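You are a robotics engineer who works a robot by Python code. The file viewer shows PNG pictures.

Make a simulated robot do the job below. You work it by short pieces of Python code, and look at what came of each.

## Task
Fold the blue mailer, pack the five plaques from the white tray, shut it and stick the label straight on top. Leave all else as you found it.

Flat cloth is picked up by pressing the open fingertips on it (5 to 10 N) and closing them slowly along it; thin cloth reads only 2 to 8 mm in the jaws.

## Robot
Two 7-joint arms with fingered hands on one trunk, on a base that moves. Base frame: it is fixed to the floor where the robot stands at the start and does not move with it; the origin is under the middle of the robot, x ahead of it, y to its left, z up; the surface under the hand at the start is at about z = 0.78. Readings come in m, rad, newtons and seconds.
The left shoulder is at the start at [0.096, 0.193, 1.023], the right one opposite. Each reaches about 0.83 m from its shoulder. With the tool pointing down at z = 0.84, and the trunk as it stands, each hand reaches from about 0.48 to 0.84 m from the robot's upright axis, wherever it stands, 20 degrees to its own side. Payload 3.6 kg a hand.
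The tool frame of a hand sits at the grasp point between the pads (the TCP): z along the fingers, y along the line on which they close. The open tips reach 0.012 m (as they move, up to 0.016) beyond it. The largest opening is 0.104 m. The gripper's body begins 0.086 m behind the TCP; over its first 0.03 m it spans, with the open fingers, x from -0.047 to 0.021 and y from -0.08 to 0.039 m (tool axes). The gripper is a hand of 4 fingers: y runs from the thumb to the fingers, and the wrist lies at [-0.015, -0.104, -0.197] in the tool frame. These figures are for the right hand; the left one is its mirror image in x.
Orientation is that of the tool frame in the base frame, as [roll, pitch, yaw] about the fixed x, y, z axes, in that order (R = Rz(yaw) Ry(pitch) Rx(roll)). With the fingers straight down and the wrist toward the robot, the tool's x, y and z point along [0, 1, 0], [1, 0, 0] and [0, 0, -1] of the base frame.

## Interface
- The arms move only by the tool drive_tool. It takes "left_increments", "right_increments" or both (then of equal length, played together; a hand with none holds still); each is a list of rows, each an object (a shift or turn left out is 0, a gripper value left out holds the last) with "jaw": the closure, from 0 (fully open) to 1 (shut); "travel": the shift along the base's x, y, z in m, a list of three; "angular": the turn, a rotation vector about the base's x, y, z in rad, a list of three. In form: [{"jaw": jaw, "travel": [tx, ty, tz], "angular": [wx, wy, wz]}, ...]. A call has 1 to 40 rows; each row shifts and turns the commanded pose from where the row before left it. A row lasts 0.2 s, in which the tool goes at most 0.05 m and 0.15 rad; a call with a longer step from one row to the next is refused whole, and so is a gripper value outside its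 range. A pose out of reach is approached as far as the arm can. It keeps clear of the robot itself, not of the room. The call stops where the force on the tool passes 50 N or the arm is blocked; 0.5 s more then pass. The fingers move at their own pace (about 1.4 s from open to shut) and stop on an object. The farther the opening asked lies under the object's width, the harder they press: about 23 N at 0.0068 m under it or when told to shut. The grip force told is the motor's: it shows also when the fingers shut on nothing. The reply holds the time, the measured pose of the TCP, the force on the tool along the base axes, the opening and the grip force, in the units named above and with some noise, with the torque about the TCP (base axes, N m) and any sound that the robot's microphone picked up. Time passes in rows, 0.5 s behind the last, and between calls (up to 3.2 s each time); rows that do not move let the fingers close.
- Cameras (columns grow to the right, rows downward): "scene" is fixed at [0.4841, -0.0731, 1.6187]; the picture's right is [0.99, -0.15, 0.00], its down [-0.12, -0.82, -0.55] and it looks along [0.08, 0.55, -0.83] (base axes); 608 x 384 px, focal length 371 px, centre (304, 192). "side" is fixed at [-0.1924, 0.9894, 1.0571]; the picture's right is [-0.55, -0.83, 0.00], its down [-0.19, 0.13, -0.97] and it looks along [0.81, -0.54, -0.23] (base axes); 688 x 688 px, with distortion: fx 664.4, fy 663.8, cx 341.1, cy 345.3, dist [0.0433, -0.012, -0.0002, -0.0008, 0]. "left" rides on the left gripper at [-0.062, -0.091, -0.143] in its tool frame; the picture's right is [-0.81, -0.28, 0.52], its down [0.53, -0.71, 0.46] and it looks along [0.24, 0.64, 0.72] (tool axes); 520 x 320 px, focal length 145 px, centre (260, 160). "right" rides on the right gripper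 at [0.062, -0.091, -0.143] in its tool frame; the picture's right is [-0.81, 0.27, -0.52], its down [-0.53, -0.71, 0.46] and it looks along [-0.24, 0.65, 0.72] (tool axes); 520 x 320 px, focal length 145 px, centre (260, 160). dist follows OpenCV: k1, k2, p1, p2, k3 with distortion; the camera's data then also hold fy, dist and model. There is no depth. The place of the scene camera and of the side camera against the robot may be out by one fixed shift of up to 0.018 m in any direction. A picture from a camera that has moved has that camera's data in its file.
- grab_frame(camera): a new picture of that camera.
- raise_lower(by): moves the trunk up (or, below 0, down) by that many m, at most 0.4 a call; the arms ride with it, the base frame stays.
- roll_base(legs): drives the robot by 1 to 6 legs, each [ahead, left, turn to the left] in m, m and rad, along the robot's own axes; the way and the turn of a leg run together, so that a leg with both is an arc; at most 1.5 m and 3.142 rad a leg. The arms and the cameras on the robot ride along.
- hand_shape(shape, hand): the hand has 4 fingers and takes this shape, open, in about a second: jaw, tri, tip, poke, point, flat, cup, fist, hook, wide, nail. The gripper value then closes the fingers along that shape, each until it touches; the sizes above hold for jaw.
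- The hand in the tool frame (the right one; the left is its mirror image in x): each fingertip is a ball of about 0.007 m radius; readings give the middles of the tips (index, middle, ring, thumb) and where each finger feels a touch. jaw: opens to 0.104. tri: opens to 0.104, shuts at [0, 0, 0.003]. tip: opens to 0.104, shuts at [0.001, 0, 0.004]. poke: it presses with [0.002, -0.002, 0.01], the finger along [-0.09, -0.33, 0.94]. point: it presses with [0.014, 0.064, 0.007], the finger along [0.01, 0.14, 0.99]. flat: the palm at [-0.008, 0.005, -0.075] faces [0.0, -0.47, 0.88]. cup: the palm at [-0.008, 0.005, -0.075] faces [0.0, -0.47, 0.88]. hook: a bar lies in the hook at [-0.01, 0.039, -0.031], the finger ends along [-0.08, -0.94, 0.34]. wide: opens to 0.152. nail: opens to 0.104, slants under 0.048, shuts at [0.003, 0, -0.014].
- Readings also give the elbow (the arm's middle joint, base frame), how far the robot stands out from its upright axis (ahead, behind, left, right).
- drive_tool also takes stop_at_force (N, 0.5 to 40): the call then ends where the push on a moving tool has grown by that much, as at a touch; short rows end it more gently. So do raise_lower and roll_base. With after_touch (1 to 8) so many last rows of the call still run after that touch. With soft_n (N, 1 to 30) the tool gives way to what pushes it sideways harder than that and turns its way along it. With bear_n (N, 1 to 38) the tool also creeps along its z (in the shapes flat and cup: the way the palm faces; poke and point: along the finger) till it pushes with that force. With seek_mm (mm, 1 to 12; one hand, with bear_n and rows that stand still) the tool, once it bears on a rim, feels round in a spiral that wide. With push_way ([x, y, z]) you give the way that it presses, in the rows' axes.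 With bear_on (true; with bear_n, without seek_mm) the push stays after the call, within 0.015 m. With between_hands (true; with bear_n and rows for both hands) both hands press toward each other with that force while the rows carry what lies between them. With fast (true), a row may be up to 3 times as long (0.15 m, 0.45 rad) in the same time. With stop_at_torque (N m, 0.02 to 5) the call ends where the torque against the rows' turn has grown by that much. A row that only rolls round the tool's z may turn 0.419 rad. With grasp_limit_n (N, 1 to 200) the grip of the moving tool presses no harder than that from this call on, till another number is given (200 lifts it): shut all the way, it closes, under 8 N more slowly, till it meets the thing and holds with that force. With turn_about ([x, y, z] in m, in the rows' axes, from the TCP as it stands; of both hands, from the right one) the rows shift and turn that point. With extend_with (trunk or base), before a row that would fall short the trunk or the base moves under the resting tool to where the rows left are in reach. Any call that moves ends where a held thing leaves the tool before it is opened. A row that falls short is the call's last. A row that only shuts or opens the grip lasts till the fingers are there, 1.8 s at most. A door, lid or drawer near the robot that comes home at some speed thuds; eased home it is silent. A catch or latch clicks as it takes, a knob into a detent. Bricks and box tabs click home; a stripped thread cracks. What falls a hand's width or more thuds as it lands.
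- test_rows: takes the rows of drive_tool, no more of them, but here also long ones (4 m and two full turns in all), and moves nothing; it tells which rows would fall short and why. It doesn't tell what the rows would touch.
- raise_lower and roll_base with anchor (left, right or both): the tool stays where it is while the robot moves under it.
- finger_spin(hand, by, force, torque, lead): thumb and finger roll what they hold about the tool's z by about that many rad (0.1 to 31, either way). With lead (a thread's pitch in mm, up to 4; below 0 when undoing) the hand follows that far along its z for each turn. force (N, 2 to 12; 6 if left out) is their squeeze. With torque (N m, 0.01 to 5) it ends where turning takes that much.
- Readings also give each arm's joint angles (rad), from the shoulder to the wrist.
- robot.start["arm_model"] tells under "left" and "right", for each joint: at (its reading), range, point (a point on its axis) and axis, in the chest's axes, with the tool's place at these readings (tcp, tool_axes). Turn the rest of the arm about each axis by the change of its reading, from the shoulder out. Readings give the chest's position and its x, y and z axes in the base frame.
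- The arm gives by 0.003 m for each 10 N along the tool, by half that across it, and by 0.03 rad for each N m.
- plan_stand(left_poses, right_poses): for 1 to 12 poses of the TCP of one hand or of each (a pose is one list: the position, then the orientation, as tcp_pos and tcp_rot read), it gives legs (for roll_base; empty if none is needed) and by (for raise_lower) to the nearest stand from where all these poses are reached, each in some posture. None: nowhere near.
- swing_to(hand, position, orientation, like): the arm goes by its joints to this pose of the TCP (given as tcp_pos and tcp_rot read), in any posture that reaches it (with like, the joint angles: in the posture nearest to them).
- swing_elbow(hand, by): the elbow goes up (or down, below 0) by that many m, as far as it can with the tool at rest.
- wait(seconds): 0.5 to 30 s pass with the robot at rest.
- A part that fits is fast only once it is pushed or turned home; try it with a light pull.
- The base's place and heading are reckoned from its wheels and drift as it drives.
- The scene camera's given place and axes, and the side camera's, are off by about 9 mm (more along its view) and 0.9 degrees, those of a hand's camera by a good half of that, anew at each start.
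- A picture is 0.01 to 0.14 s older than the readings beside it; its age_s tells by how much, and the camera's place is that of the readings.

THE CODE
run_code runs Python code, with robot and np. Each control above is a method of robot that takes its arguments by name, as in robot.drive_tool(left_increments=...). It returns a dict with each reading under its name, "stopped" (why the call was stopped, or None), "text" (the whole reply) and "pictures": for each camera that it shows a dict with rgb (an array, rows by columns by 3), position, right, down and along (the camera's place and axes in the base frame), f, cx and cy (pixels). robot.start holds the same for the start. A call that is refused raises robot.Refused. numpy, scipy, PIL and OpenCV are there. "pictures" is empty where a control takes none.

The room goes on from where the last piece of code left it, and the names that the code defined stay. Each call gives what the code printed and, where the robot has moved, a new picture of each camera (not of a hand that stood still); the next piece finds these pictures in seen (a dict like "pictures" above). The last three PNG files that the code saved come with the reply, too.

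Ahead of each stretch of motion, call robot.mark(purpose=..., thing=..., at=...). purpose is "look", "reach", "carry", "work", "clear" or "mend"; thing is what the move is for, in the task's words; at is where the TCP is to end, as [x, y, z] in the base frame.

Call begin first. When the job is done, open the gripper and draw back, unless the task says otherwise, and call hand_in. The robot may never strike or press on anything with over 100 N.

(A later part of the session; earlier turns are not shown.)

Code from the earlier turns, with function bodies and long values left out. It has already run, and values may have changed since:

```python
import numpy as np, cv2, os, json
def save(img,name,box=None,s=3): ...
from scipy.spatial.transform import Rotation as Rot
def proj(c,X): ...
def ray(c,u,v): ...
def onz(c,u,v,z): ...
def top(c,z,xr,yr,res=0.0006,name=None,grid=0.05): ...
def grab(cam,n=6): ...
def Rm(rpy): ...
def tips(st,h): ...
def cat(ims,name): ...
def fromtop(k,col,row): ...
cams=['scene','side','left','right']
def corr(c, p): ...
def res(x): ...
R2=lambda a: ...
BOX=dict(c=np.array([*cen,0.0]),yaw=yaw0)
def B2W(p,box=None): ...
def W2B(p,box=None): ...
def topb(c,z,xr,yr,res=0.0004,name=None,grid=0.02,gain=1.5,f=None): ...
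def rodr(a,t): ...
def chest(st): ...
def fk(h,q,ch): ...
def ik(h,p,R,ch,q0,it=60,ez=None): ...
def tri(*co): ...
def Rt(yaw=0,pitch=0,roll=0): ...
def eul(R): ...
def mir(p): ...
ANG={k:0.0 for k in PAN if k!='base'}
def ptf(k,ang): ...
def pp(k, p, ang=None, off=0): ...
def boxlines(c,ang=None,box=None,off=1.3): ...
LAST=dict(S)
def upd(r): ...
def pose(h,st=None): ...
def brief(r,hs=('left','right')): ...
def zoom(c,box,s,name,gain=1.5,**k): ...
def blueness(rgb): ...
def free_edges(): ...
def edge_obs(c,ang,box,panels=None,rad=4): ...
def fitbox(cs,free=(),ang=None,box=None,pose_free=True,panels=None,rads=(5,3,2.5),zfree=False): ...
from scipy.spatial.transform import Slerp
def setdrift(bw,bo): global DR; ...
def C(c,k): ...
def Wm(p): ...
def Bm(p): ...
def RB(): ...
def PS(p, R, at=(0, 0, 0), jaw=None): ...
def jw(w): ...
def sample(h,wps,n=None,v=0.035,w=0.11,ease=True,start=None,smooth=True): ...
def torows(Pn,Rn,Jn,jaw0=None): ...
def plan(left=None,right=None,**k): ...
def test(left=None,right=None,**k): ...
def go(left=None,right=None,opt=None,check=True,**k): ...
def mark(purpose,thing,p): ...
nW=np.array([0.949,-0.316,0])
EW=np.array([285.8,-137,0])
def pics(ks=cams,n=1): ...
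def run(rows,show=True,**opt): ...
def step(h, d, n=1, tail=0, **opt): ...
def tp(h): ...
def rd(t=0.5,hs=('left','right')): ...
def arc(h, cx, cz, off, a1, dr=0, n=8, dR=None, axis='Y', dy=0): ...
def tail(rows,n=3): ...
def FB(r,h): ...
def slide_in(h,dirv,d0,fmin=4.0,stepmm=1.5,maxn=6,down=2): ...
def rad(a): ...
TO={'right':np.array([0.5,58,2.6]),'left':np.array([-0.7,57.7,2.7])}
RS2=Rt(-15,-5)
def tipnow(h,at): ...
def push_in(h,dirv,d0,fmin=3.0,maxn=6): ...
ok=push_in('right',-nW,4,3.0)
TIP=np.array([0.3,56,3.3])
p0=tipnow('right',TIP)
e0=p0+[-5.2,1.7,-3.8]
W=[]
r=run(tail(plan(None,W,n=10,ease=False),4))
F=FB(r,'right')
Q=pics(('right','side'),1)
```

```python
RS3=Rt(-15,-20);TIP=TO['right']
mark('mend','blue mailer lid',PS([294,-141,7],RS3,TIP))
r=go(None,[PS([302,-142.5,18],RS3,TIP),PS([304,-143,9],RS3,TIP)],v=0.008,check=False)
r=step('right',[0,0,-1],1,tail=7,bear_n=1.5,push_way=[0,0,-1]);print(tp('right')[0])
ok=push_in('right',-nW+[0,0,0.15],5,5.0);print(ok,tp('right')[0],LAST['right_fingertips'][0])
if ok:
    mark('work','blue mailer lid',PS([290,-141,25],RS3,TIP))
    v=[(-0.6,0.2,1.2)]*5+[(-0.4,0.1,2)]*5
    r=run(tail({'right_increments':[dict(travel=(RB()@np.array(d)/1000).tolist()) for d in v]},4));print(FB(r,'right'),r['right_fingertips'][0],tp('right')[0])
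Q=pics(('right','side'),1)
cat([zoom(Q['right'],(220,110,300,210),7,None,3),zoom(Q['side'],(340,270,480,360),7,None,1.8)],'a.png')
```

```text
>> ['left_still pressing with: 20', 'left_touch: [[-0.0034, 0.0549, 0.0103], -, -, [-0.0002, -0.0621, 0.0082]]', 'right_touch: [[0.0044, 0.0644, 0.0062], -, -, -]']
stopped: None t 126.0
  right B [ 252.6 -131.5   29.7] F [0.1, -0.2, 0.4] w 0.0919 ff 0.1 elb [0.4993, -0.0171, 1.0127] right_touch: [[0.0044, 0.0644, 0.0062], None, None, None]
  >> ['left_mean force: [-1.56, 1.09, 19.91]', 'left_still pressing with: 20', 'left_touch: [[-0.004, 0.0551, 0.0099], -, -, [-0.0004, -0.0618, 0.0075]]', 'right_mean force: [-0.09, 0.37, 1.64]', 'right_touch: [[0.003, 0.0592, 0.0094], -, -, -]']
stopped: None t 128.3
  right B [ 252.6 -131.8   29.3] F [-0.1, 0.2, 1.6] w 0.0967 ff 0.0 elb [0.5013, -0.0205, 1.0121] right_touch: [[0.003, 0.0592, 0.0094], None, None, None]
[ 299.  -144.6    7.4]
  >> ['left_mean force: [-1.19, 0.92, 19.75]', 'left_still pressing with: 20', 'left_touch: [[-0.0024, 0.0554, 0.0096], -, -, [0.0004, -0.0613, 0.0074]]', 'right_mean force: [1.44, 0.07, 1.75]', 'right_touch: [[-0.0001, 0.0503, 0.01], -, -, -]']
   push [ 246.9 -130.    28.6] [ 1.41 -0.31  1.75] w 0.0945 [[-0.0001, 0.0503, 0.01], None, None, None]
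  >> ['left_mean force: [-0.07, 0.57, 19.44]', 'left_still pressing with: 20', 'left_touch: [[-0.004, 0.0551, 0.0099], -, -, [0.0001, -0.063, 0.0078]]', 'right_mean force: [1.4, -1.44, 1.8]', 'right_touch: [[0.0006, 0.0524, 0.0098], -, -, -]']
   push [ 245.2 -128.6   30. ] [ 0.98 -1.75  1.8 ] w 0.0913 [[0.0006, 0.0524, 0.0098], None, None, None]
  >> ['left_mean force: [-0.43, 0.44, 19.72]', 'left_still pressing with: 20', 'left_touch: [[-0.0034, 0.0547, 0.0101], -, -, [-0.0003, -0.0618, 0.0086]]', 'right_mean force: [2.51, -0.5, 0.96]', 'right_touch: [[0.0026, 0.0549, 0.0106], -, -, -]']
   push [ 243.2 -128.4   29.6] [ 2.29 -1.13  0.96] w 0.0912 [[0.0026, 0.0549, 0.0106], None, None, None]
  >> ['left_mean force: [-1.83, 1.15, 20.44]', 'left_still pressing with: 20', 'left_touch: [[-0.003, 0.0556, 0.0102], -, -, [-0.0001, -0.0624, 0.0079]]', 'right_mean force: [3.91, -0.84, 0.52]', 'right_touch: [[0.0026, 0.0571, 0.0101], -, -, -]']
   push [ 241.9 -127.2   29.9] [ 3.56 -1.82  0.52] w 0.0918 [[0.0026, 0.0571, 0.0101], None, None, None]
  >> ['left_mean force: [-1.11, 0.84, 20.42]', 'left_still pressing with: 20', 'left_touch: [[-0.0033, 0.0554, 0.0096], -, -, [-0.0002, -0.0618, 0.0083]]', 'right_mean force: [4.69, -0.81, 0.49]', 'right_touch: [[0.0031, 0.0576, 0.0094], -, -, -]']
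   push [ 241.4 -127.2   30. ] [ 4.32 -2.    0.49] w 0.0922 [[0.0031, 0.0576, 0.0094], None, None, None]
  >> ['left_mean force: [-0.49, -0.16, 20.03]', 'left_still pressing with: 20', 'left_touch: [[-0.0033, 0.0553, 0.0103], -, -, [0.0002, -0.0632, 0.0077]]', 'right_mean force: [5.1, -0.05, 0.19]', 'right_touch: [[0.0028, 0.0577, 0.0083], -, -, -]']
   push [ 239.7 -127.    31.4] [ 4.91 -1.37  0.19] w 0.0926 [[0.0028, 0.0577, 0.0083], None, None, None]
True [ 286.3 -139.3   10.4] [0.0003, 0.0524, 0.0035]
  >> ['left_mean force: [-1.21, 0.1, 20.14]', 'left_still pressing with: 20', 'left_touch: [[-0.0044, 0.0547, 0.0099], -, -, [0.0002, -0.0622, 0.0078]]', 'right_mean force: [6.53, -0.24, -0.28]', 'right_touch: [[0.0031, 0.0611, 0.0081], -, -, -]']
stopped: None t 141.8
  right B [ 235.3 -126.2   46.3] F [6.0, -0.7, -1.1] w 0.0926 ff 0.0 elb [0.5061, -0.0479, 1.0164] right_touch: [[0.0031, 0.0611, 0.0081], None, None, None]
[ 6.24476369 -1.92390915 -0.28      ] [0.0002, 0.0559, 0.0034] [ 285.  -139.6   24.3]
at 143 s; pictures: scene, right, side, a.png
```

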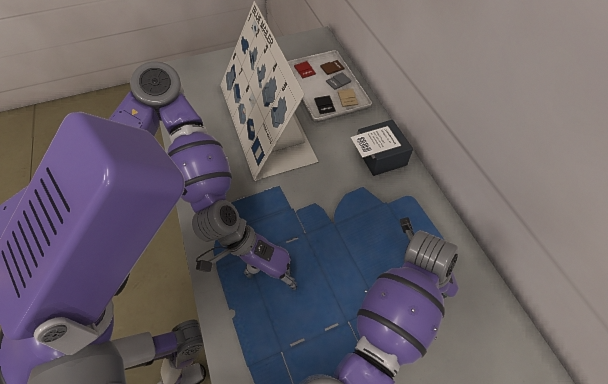

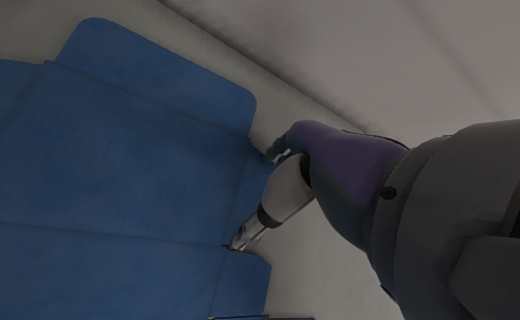

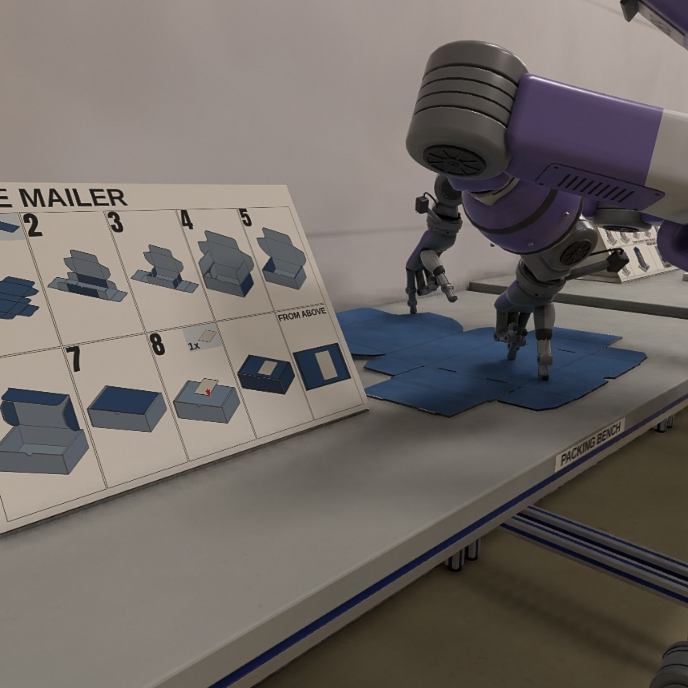

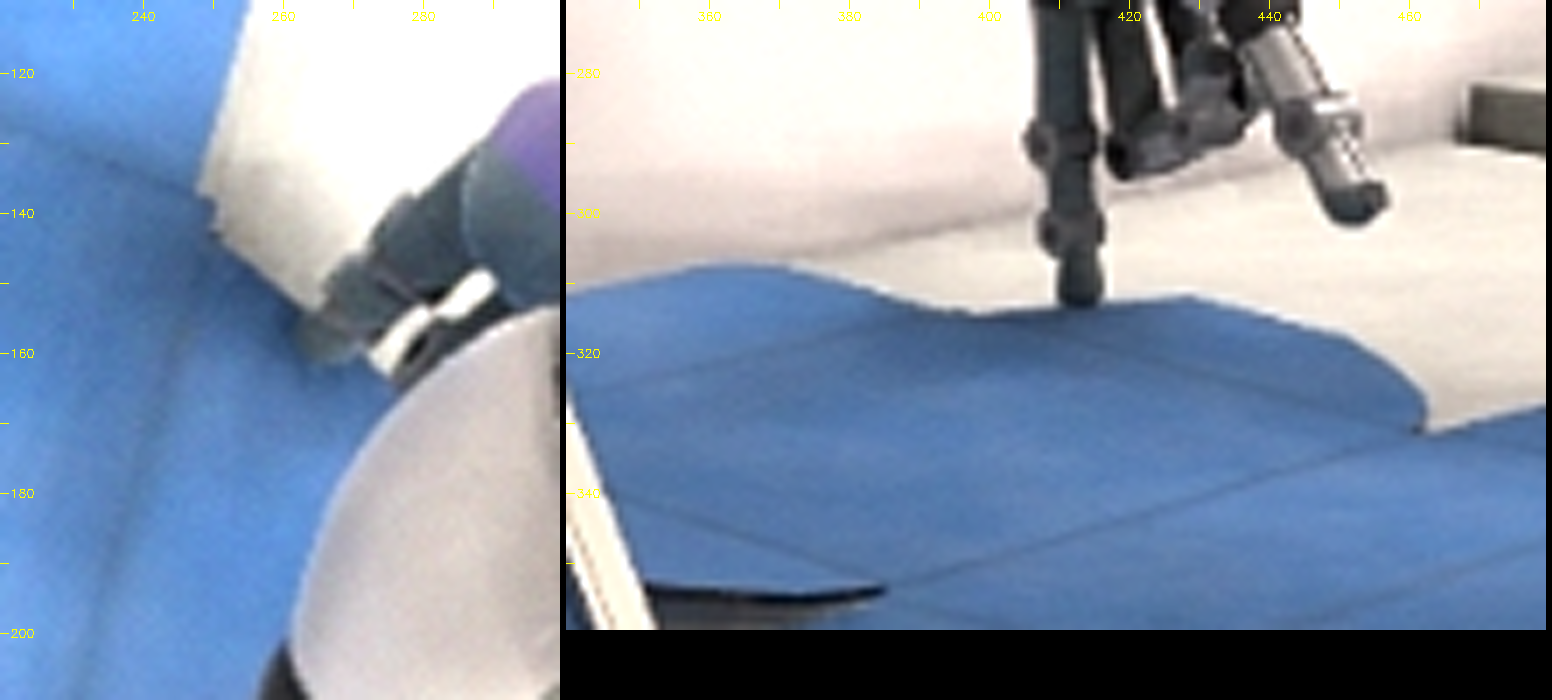

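```python
OFF=RS3@np.array([0.2,56,3.4])+[3.3,0,-6.2]
mark('work','blue mailer lid',Wm([200,-126,120]))
def polar(F,a): t=np.radians(a);return F[0]*np.cos(t)+F[2]*np.sin(t),-F[0]*np.sin(t)+F[2]*np.cos(t)
Fr=6.2
for a1 in(15,23,31,39):
    r=run(tail(arc('right',159,1.3,OFF,a1,dr=float(np.clip((Fr-7.5)*0.6,-2,1.5)),n=6),4),show=False);F=FB(r,'right')
    P0=Bm(pose('right')[0])+OFF;aa=np.degrees(np.arctan2(P0[2]-1.3,P0[0]-159));Fr,Ft=polar(F,aa)
    print('ang %.1f radial %.2f tang %.2f'%(aa,Fr,Ft),F.round(2))
    if Fr<2:break
Q=pics(cams,2)
a,b=fitbox([Q['side'],Q['scene']],free=('B','lid'),ang=dict(B=0,lid=aa),pose_free=False,panels=('eBL','wL','tuck','eBR'),rads=(9,5,3))
cat([zoom(Q['side'],(330,180,540,390),5,None,1.8,lines=boxlines(Q['side'],a))],'a.png')
```

```text
arc from 7.2 r 130.4
  >> ['left_mean force: [-1.67, 0.07, 20.12]', 'left_still pressing with: 20', 'left_touch: [[-0.0033, 0.0553, 0.0107], -, -, [-0.0003, -0.0635, 0.008]]', 'right_mean force: [6.92, -0.52, 0.11]', 'right_touch: [[0.0043, 0.065, 0.0083], -, -, -]']
ang 15.0 radial 6.35 tang -1.59 [ 6.55 -2.3   0.11]
arc from 15.0 r 128.6
  >> ['left_mean force: [-2.01, -0.1, 20.41]', 'left_still pressing with: 20', 'left_touch: [[-0.0025, 0.0555, 0.0102], -, -, [0.0008, -0.0629, 0.0081]]', 'right_mean force: [8.14, 0.03, 0.61]', 'right_touch: [[0.0046, 0.0651, 0.0066], -, -, -]']
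ang 23.0 radial 7.48 tang -2.51 [ 7.87 -2.08  0.61]
arc from 23.0 r 131.1
  >> ['left_mean force: [-2.25, 0.15, 20.41]', 'left_still pressing with: 20', 'left_touch: [[-0.0038, 0.0545, 0.0097], -, -, [-0.0001, -0.063, 0.0083]]', 'right_mean force: [8.49, -0.47, 1.13]', 'right_touch: [[0.0025, 0.0654, 0.0063], -, -, -]']
ang 30.5 radial 7.53 tang -3.13 [ 8.08 -2.65  1.13]
arc from 30.5 r 131.3
  >> ['left_mean force: [-2.35, 0.25, 20.48]', 'left_still pressing with: 20', 'left_touch: [[-0.0044, 0.0537, 0.0107], -, -, [-0.0003, -0.0634, 0.0086]]', 'right_mean force: [8.83, 0.22, 2.03]', 'right_touch: [[0.0042, 0.0689, 0.0053], -, -, -]']
ang 40.0 radial 7.88 tang -3.97 [ 8.59 -2.08  2.03]
fit n [49, 56] rms 0.59 dxy,yaw,z [-0. -0. -0.  0.] {'B': np.float64(13.3), 'lid': np.float64(16.4)}
at 155 s; pictures: scene, right, side, a.png
```

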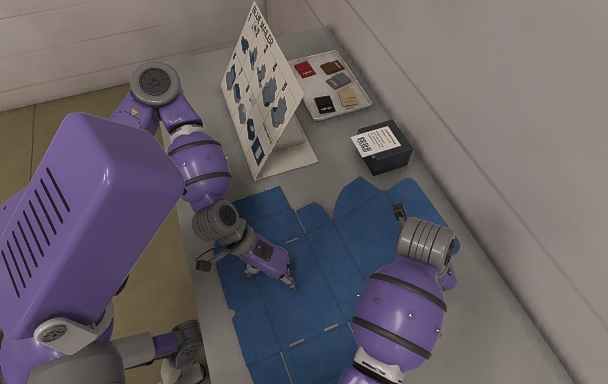

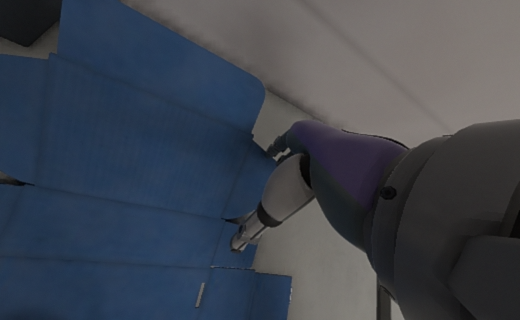

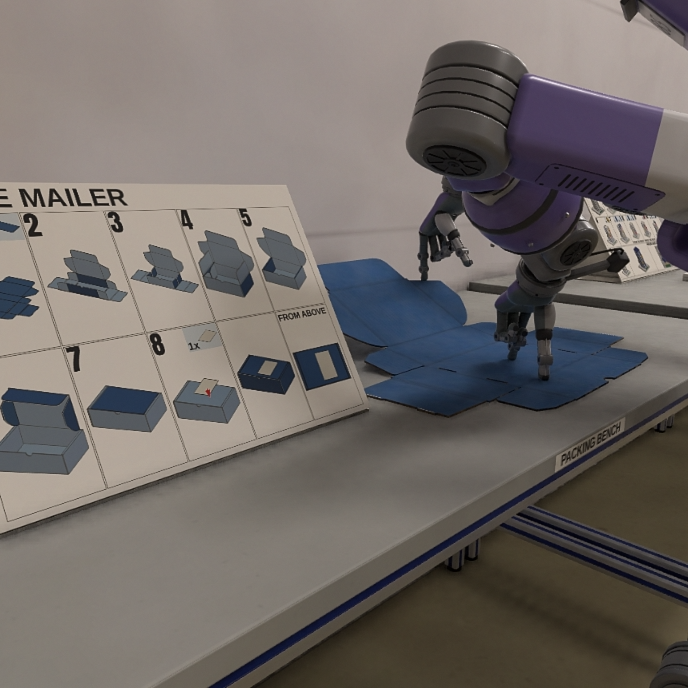

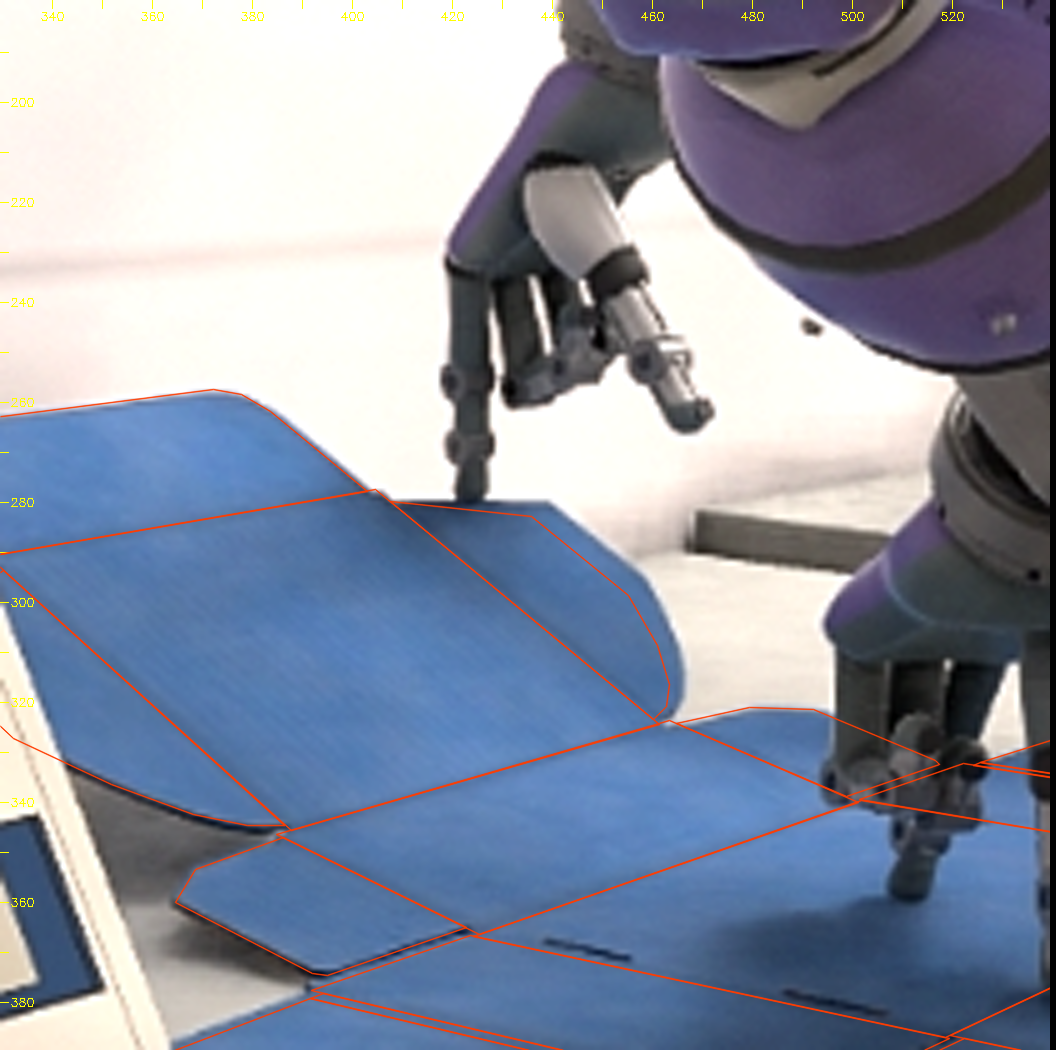

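```python
def angfit(Q,free,ang,panels,ks=('side','scene'),rads=(9,5,3),pose_free=False):
    return fitbox([Q[k] for k in ks],free=free,ang=ang,pose_free=pose_free,panels=panels,rads=rads)
a,b=fitbox([Q['scene'],Q['left'],Q['side']],ang=a,panels=('F','eFL','eFR','iL','iR','sL','sR'))
CP=np.array([0.2,56,3.4])+RS3.T@np.array([3.3,0,-6.2])   # contact point in the tool frame
def arcR(h,cx,cz,cp,a1,R1,dr=0,n=8):
    p,R=pose(h);Rb=RB().T@R;P0=tipnow(h,cp);a0=np.degrees(np.arctan2(P0[2]-cz,P0[0]-cx));r0=np.hypot(P0[2]-cz,P0[0]-cx)
    s=np.linspace(0,1,n+1);a=np.radians(a0+(a1-a0)*s);rr=r0+dr*s
    Rs=Slerp([0,1],Rot.from_matrix([Rb,R1]))(s)
    W=[PS([cx+rr[i]*np.cos(a[i]),P0[1],cz+rr[i]*np.sin(a[i])],Rs[i].as_matrix(),cp) for i in range(n+1)]
    print('arc from %.1f r %.1f'%(a0,r0))
    return {h+'_increments':torows(np.array([w[0] for w in W]),Rot.from_matrix([w[1] for w in W]),np.zeros(n+1))}
P0=tipnow('right',CP);print(P0)
def wp(a,pt,r=207,y=P0[1]): return PS([78+r*np.cos(np.radians(a)),y,1.3+r*np.sin(np.radians(a))],Rt(-15,pt),CP)
test(None,[wp(a,-20) for a in (40,55,70,85,100,115)])
test(None,[wp(a,p) for a,p in ((40,-20),(55,-20),(70,-12),(85,-2),(100,8),(118,20))])
```

```text
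fit n [80, 98, 99] rms 0.66 dxy,yaw,z [-0.95 -0.41 -0.6   0.  ] {}
[ 259.2707938  -139.80294701   85.97709852]
12 rows: ['every row is in reach']
12 rows: ['right hand would fall short: row 11, 12 (row 11: joint 4 at its end (1 is at the shoulder); short by 0.027 m and 0.087 rad; the last pose is in reach with the trunk moved by -0.2 m; with extend_with the robot looks for a place from which the rows are in reach)']
at 157 s; pictures: scene, right, side
```

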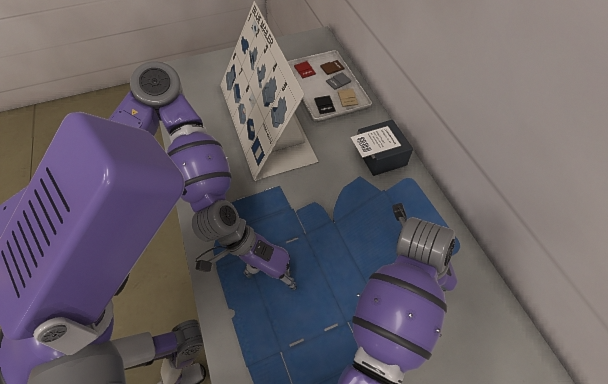

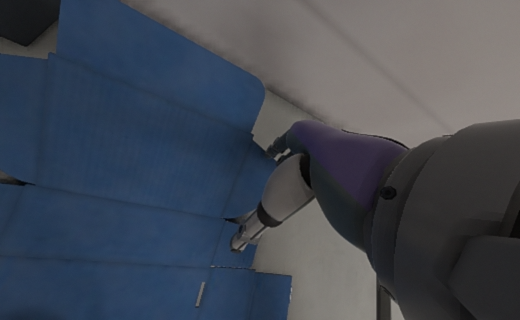

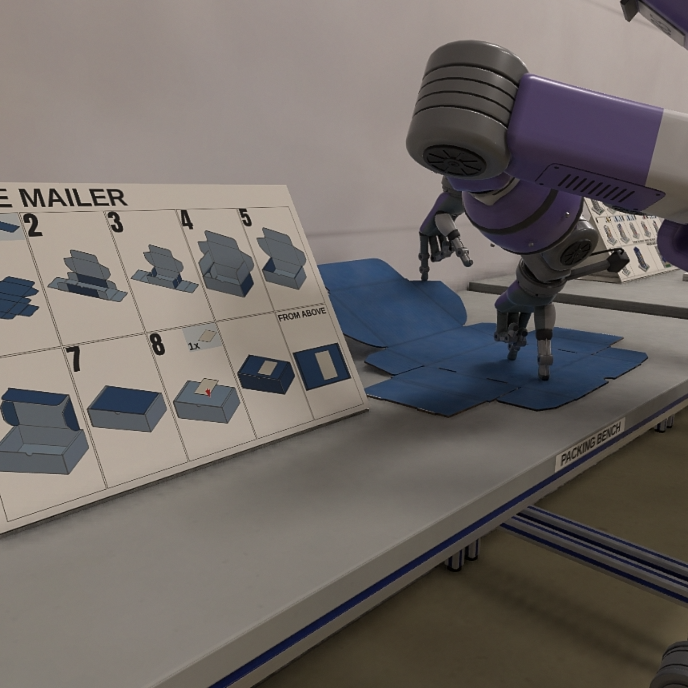

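```python
BOX.update(b);RS3=RB().T@pose('right')[1]
mark('work','blue mailer back wall',wp(85,-20))
Fr=8.7
for a1 in(36,48,61,75,90):
    r=run(tail(arcR('right',79,1.3,CP,a1,RB().T@pose('right')[1],dr=float(np.clip((Fr-5.5)*0.45,-2,1.2)),n=7),3),show=False);F=FB(r,'right')
    P0=tipnow('right',CP);aa=np.degrees(np.arctan2(P0[2]-1.3,P0[0]-79));Fr,Ft=polar(F,aa)
    print('ang %.1f radial %.2f tang %.2f'%(aa,Fr,Ft),F.round(2),r['stopped'])
    if abs(Ft)<0.5 or r['stopped']:break
Q=pics(cams,2)
a,b=angfit(Q,('B','lid'),dict(B=aa-10,lid=16),('eBL','wL','tuck','eBR'))
cat([zoom(Q['side'],(330,130,600,390),4,None,1.8,lines=boxlines(Q['side'],a)),zoom(Q['scene'],(220,150,420,384),4,None,1.8,lines=boxlines(Q['scene'],a))],'a.png')
```

```text
arc from 24.9 r 201.4
  >> ['left_mean force: [-2.41, 0.02, 20.12]', 'left_still pressing with: 20', 'left_touch: [[-0.0029, 0.0545, 0.01], -, -, [0.0006, -0.0632, 0.0074]]', 'right_mean force: [0.03, -0.17, -0.15]']
ang 35.8 radial -0.10 tang -0.11 [-0.01 -0.17 -0.15] None
fit n [32, 58] rms 0.64 dxy,yaw,z [-0.  0.  0. -0.] {'B': np.float64(1.2), 'lid': np.float64(5.0)}
at 163 s; pictures: scene, right, side, a.png
```

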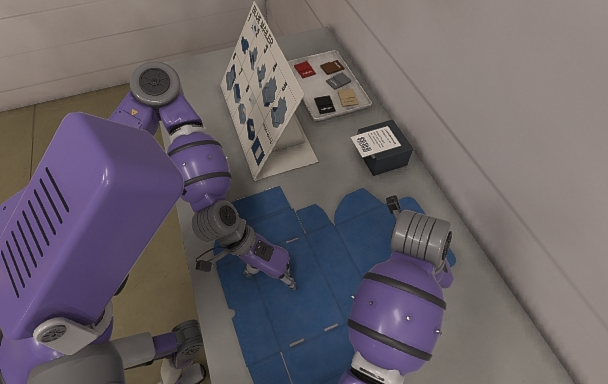

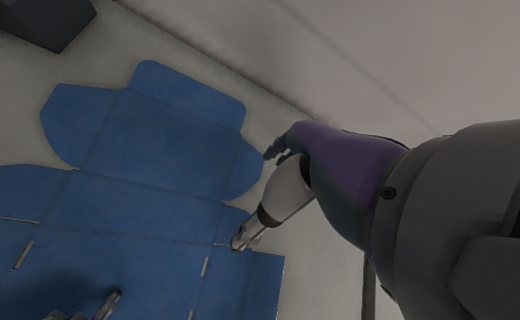

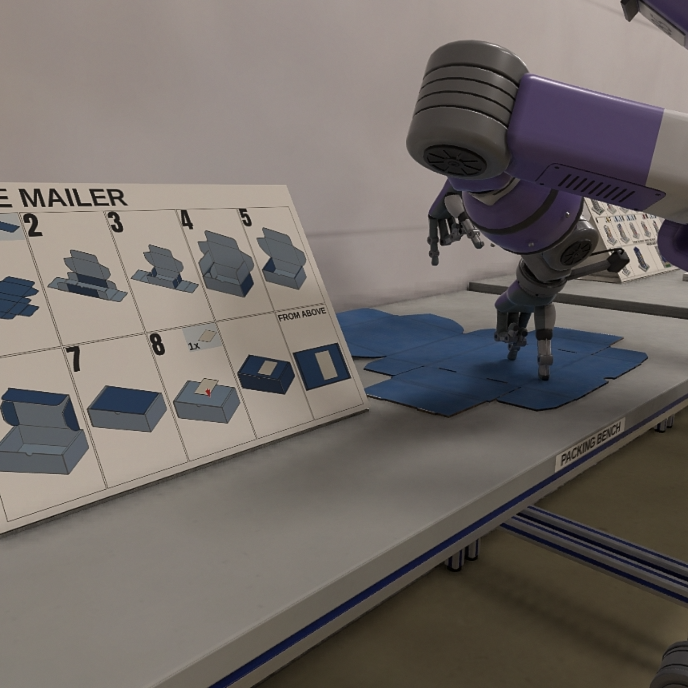

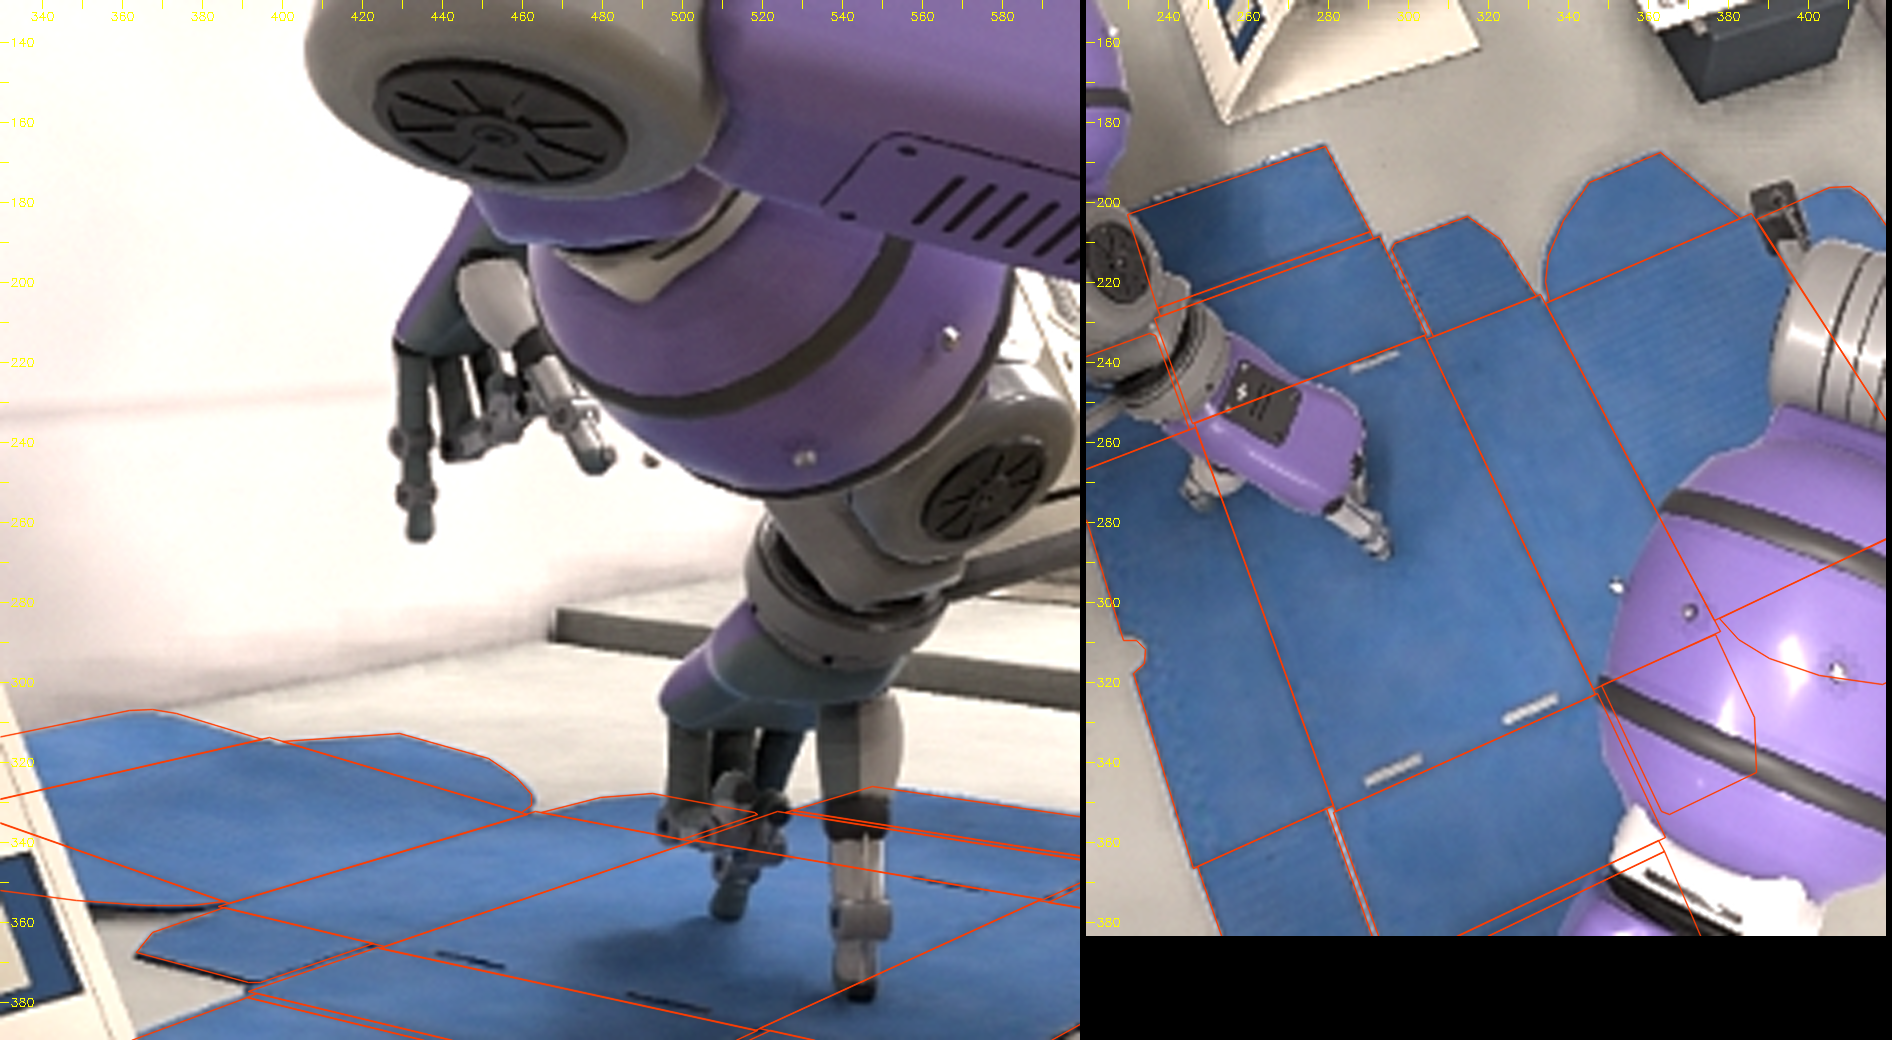

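```python
ANG.update(B=1.2,lid=5.0)
a,b=fitbox([Q['scene'],Q['left'],Q['side']],free=('B','lid'));BOX.update(b);ANG.update(a)
fitbox([Q['right']])
RS3=Rt(-15,-20);TIP=TO['right']
print(Bm(B2W(pp('wR',[284,-142]))))
mark('mend','blue mailer lid',PS([294,-143,9],RS3,TIP))
r=go(None,[PS([296,-144,60],RS3,TIP),PS([303,-145,26],RS3,TIP),PS([302,-145,10],RS3,TIP)],v=0.02)
print(tp('right')[0])
ok=push_in('right',-nW,6,4.0);print(ok,tp('right')[0],LAST['right_fingertips'][0])
Q=pics(('right','side'),1)
cat([zoom(Q['right'],(220,110,300,210),7,None,3),zoom(Q['side'],(340,270,480,360),7,None,1.8)],'a.png')
```

```text
fit n [136, 155, 159] rms 0.67 dxy,yaw,z [-0.17  0.27 -0.04  0.  ] {'B': np.float64(0.9), 'lid': np.float64(5.2)}
fit n [121] rms 0.79 dxy,yaw,z [ 2.25 -1.09 -0.33  0.  ] {}
[ 283.25200728 -142.           16.31501923]
9 rows: ['every row is in reach']
  >> ['left_still pressing with: 20', 'left_touch: [[-0.0033, 0.0548, 0.0101], -, -, [-0.0001, -0.0626, 0.0079]]']
stopped: None t 165.8
  right B [ 248.5 -132.6   31.7] F [-0.8, -0.6, 0.4] w 0.097 ff 0.0 elb [0.5023, -0.0382, 1.0114]
[ 300.5 -146.6   10.5]
  >> ['left_mean force: [-2.2, 0.14, 20.01]', 'left_still pressing with: 20', 'left_touch: [[-0.003, 0.0552, 0.01], -, -, [-0.0005, -0.0627, 0.0081]]', 'right_mean force: [0.43, -0.2, -0.01]']
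   push [ 242.9 -128.6   31.3] [ 0.37 -0.3  -0.01] w 0.097 None
  >> ['left_mean force: [-2.21, 0.19, 20.27]', 'left_still pressing with: 20', 'left_touch: [[-0.0037, 0.0552, 0.0096], -, -, [0.0009, -0.0631, 0.0082]]', 'right_mean force: [2.0, -0.41, 0.1]', 'right_touch: [[0.0009, 0.0536, -0.0015], -, -, -]']
   push [ 242.3 -128.2   32.1] [ 1.84 -0.89  0.1 ] w 0.0961 [[0.0009, 0.0536, -0.0015], None, None, None]
  >> ['left_mean force: [-3.01, 0.41, 20.7]', 'left_still pressing with: 20', 'left_touch: [[-0.0034, 0.0537, 0.0103], -, -, [0.0002, -0.0626, 0.0079]]', 'right_mean force: [9.12, -1.15, 1.28]', 'right_touch: [[0.0011, 0.0498, -0.0024], -, -, -]']
   push [ 241.4 -128.5   33. ] [ 8.55 -3.38  1.28] w 0.0961 [[0.0011, 0.0498, -0.0024], None, None, None]
True [ 291.6 -142.3   12.6] [-0.0004, 0.0558, 0.002]
at 172 s; pictures: scene, right, side, a.png
```

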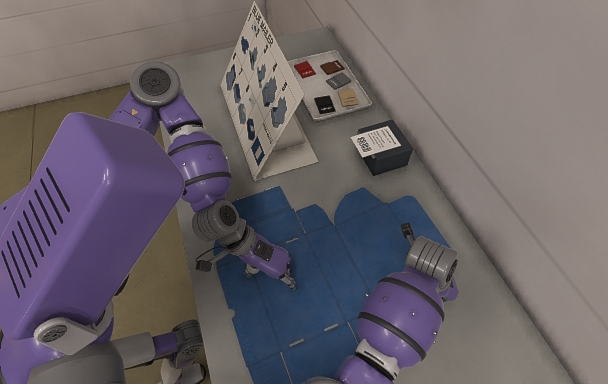

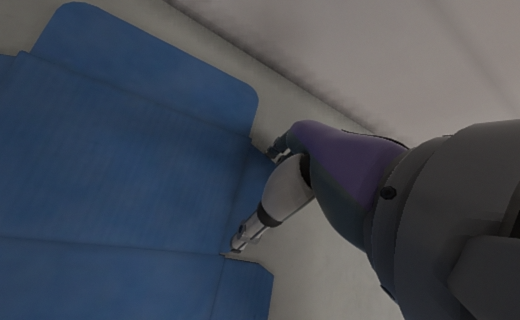

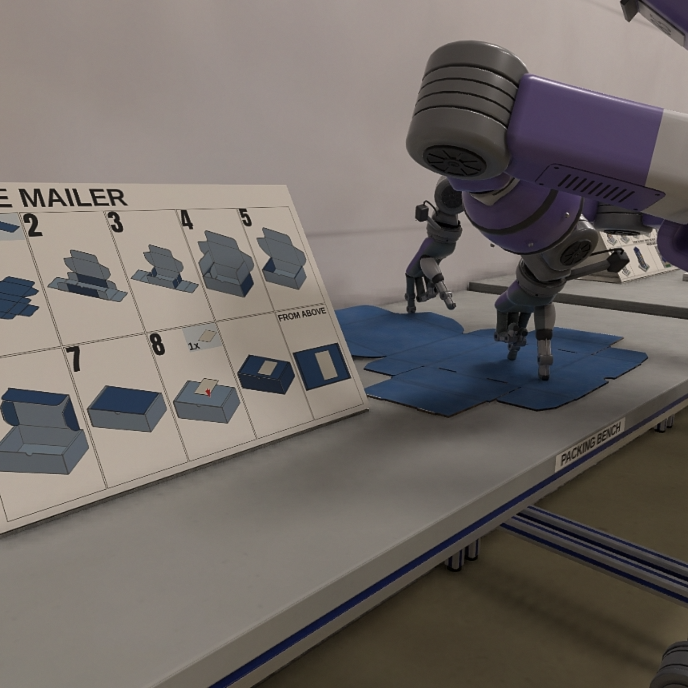

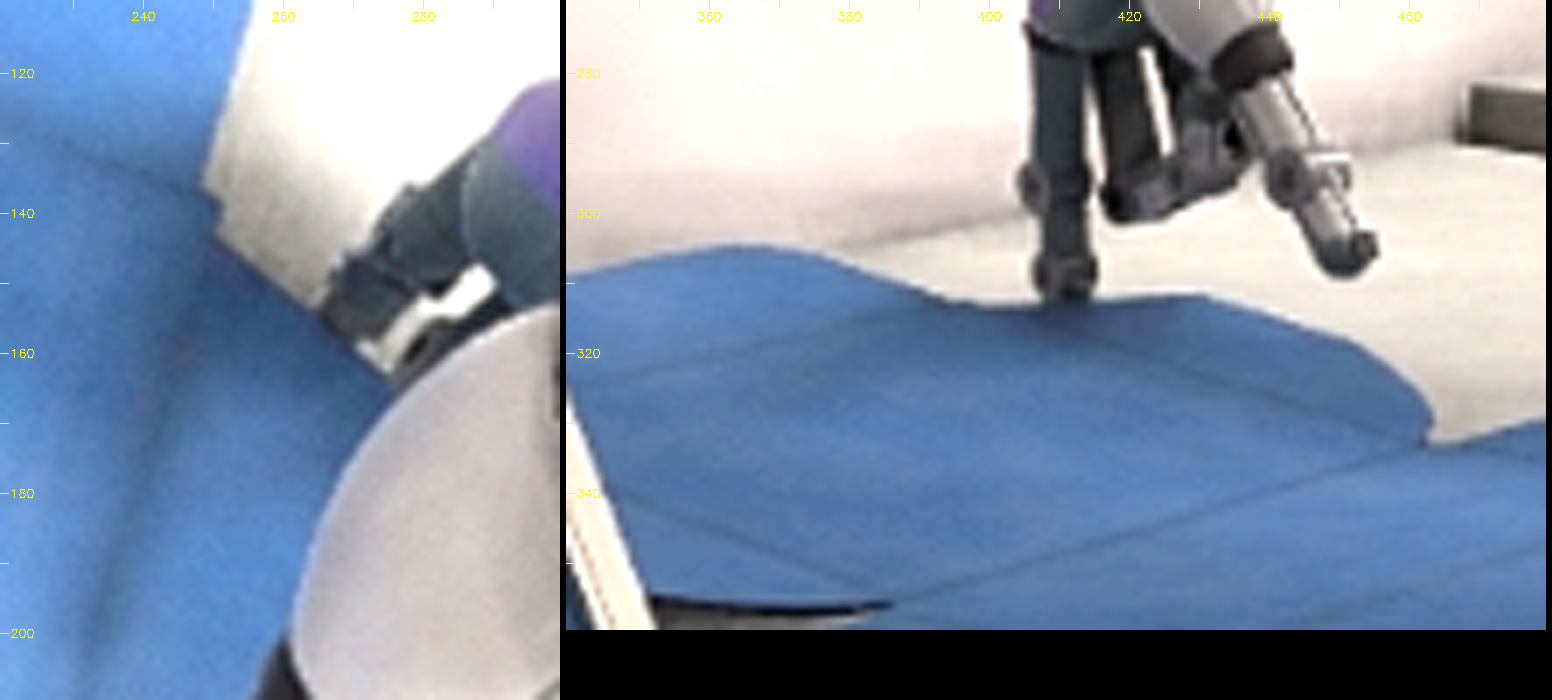

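```python
CP=np.array([0.5,50.5,-2.2])
mark('work','blue mailer back wall',wp(85,-20))
a0=4
for a1 in(14,25,37,50,64,78,90):
    fb=6 if a1<40 else 4
    r=run(tail(arcR('right',77,1.3,CP,a1,RB().T@pose('right')[1],dr=-0.3,n=7),2),show=False,bear_n=fb,push_way=(RB()@-rad((a0+a1)/2+2)).tolist());F=FB(r,'right');a0=a1
    P0=tipnow('right',CP);aa=np.degrees(np.arctan2(P0[2]-1.3,P0[0]-77));Fr,Ft=polar(F,aa)
    print('ang %.1f radial %.2f tang %.2f'%(aa,Fr,Ft),F.round(2),r['stopped'])
    if np.linalg.norm(F)<1.0 or r['stopped']:break
Q=pics(cams,2)
a,b=angfit(Q,('B','lid'),dict(B=aa-10,lid=16),('eBL','wL','tuck','eBR'))
cat([zoom(Q['side'],(330,130,600,390),4,None,1.8,lines=boxlines(Q['side'],a)),zoom(Q['scene'],(220,150,420,384),4,None,1.8,lines=boxlines(Q['scene'],a))],'a.png')
```

```text
arc from 4.6 r 212.0
  >> ['left_mean force: [-3.27, 0.14, 20.49]', 'left_still pressing with: 20', 'left_touch: [[-0.003, 0.0553, 0.0098], -, -, [0.0002, -0.0634, 0.0084]]', 'right_mean force: [6.79, -1.05, 0.91]', 'right_touch: [[0.0016, 0.0492, -0.0028], -, -, -]']
ang 13.6 radial 6.35 tang -0.60 [ 6.32 -2.7   0.91] None
arc from 13.6 r 210.6
  >> ['left_mean force: [-2.75, 0.42, 20.15]', 'left_still pressing with: 20', 'left_touch: [[-0.0028, 0.0547, 0.0098], -, -, [0.0006, -0.0629, 0.0076]]', 'right_mean force: [5.67, -1.95, 1.18]', 'right_touch: [[0.0016, 0.0474, -0.0028], -, -, -]']
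ang 25.4 radial 5.03 tang -1.08 [ 5.01 -3.3   1.18] None
arc from 25.4 r 209.3
  >> ['left_mean force: [-1.85, 0.46, 19.79]', 'left_still pressing with: 20', 'left_touch: [[-0.0031, 0.0549, 0.0102], -, -, [0.0, -0.0629, 0.008]]', 'right_mean force: [3.7, -1.82, 0.51]', 'right_touch: [[0.001, 0.0435, -0.0026], -, -, -]']
ang 36.8 radial 2.81 tang -1.47 [ 3.13 -2.68  0.51] None
arc from 36.8 r 204.9
  >> ['left_mean force: [-1.85, 0.35, 20.21]', 'left_still pressing with: 20', 'left_touch: [[-0.0041, 0.0549, 0.0098], -, -, [0.0, -0.0637, 0.008]]', 'right_mean force: [2.25, -1.27, -0.09]', 'right_touch: [[-0.0002, 0.0441, -0.0016], -, -, -]']
ang 50.4 radial 1.12 tang -1.49 [ 1.86 -1.79 -0.09] None
arc from 50.4 r 198.3
  >> ['left_mean force: [-2.12, 0.05, 20.28]', 'left_still pressing with: 20', 'left_touch: [[-0.0034, 0.0556, 0.0103], -, -, [-0.0006, -0.0621, 0.0079]]', 'right_mean force: [1.65, 0.18, 0.06]', 'right_touch: [[0.0005, 0.0468, 0.0048], -, -, -]']
ang 63.9 radial 0.78 tang -1.45 [ 1.64 -0.24  0.06] None
arc from 63.9 r 191.2
  >> ['left_mean force: [-2.19, 0.56, 20.01]', 'left_still pressing with: 20', 'left_touch: [[-0.0037, 0.0541, 0.0106], -, -, [-0.0002, -0.0628, 0.0083]]', 'right_mean force: [2.25, -0.49, 0.16]', 'right_touch: [[0.0003, 0.0437, 0.0078], -, -, -]']
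ang 78.3 radial 0.57 tang -1.98 [ 2.06 -1.03  0.16] None
arc from 78.3 r 181.2
  >> ['left_mean force: [-1.96, 0.24, 20.18]', 'left_still pressing with: 20', 'left_touch: [[-0.0033, 0.0551, 0.0105], -, -, [-0.0003, -0.0637, 0.0083]]', 'right_mean force: [1.07, -0.12, 1.01]', 'right_touch: [[0.0006, 0.0464, 0.0085], -, -, -]']
ang 90.3 radial 1.00 tang -1.01 [ 1.01 -0.38  1.01] None
fit n [2, 21] rms 1.53 dxy,yaw,z [-0.  0.  0. -0.] {'B': np.float64(89.6), 'lid': np.float64(5.0)}
at 192 s; pictures: scene, right, side, a.png
```

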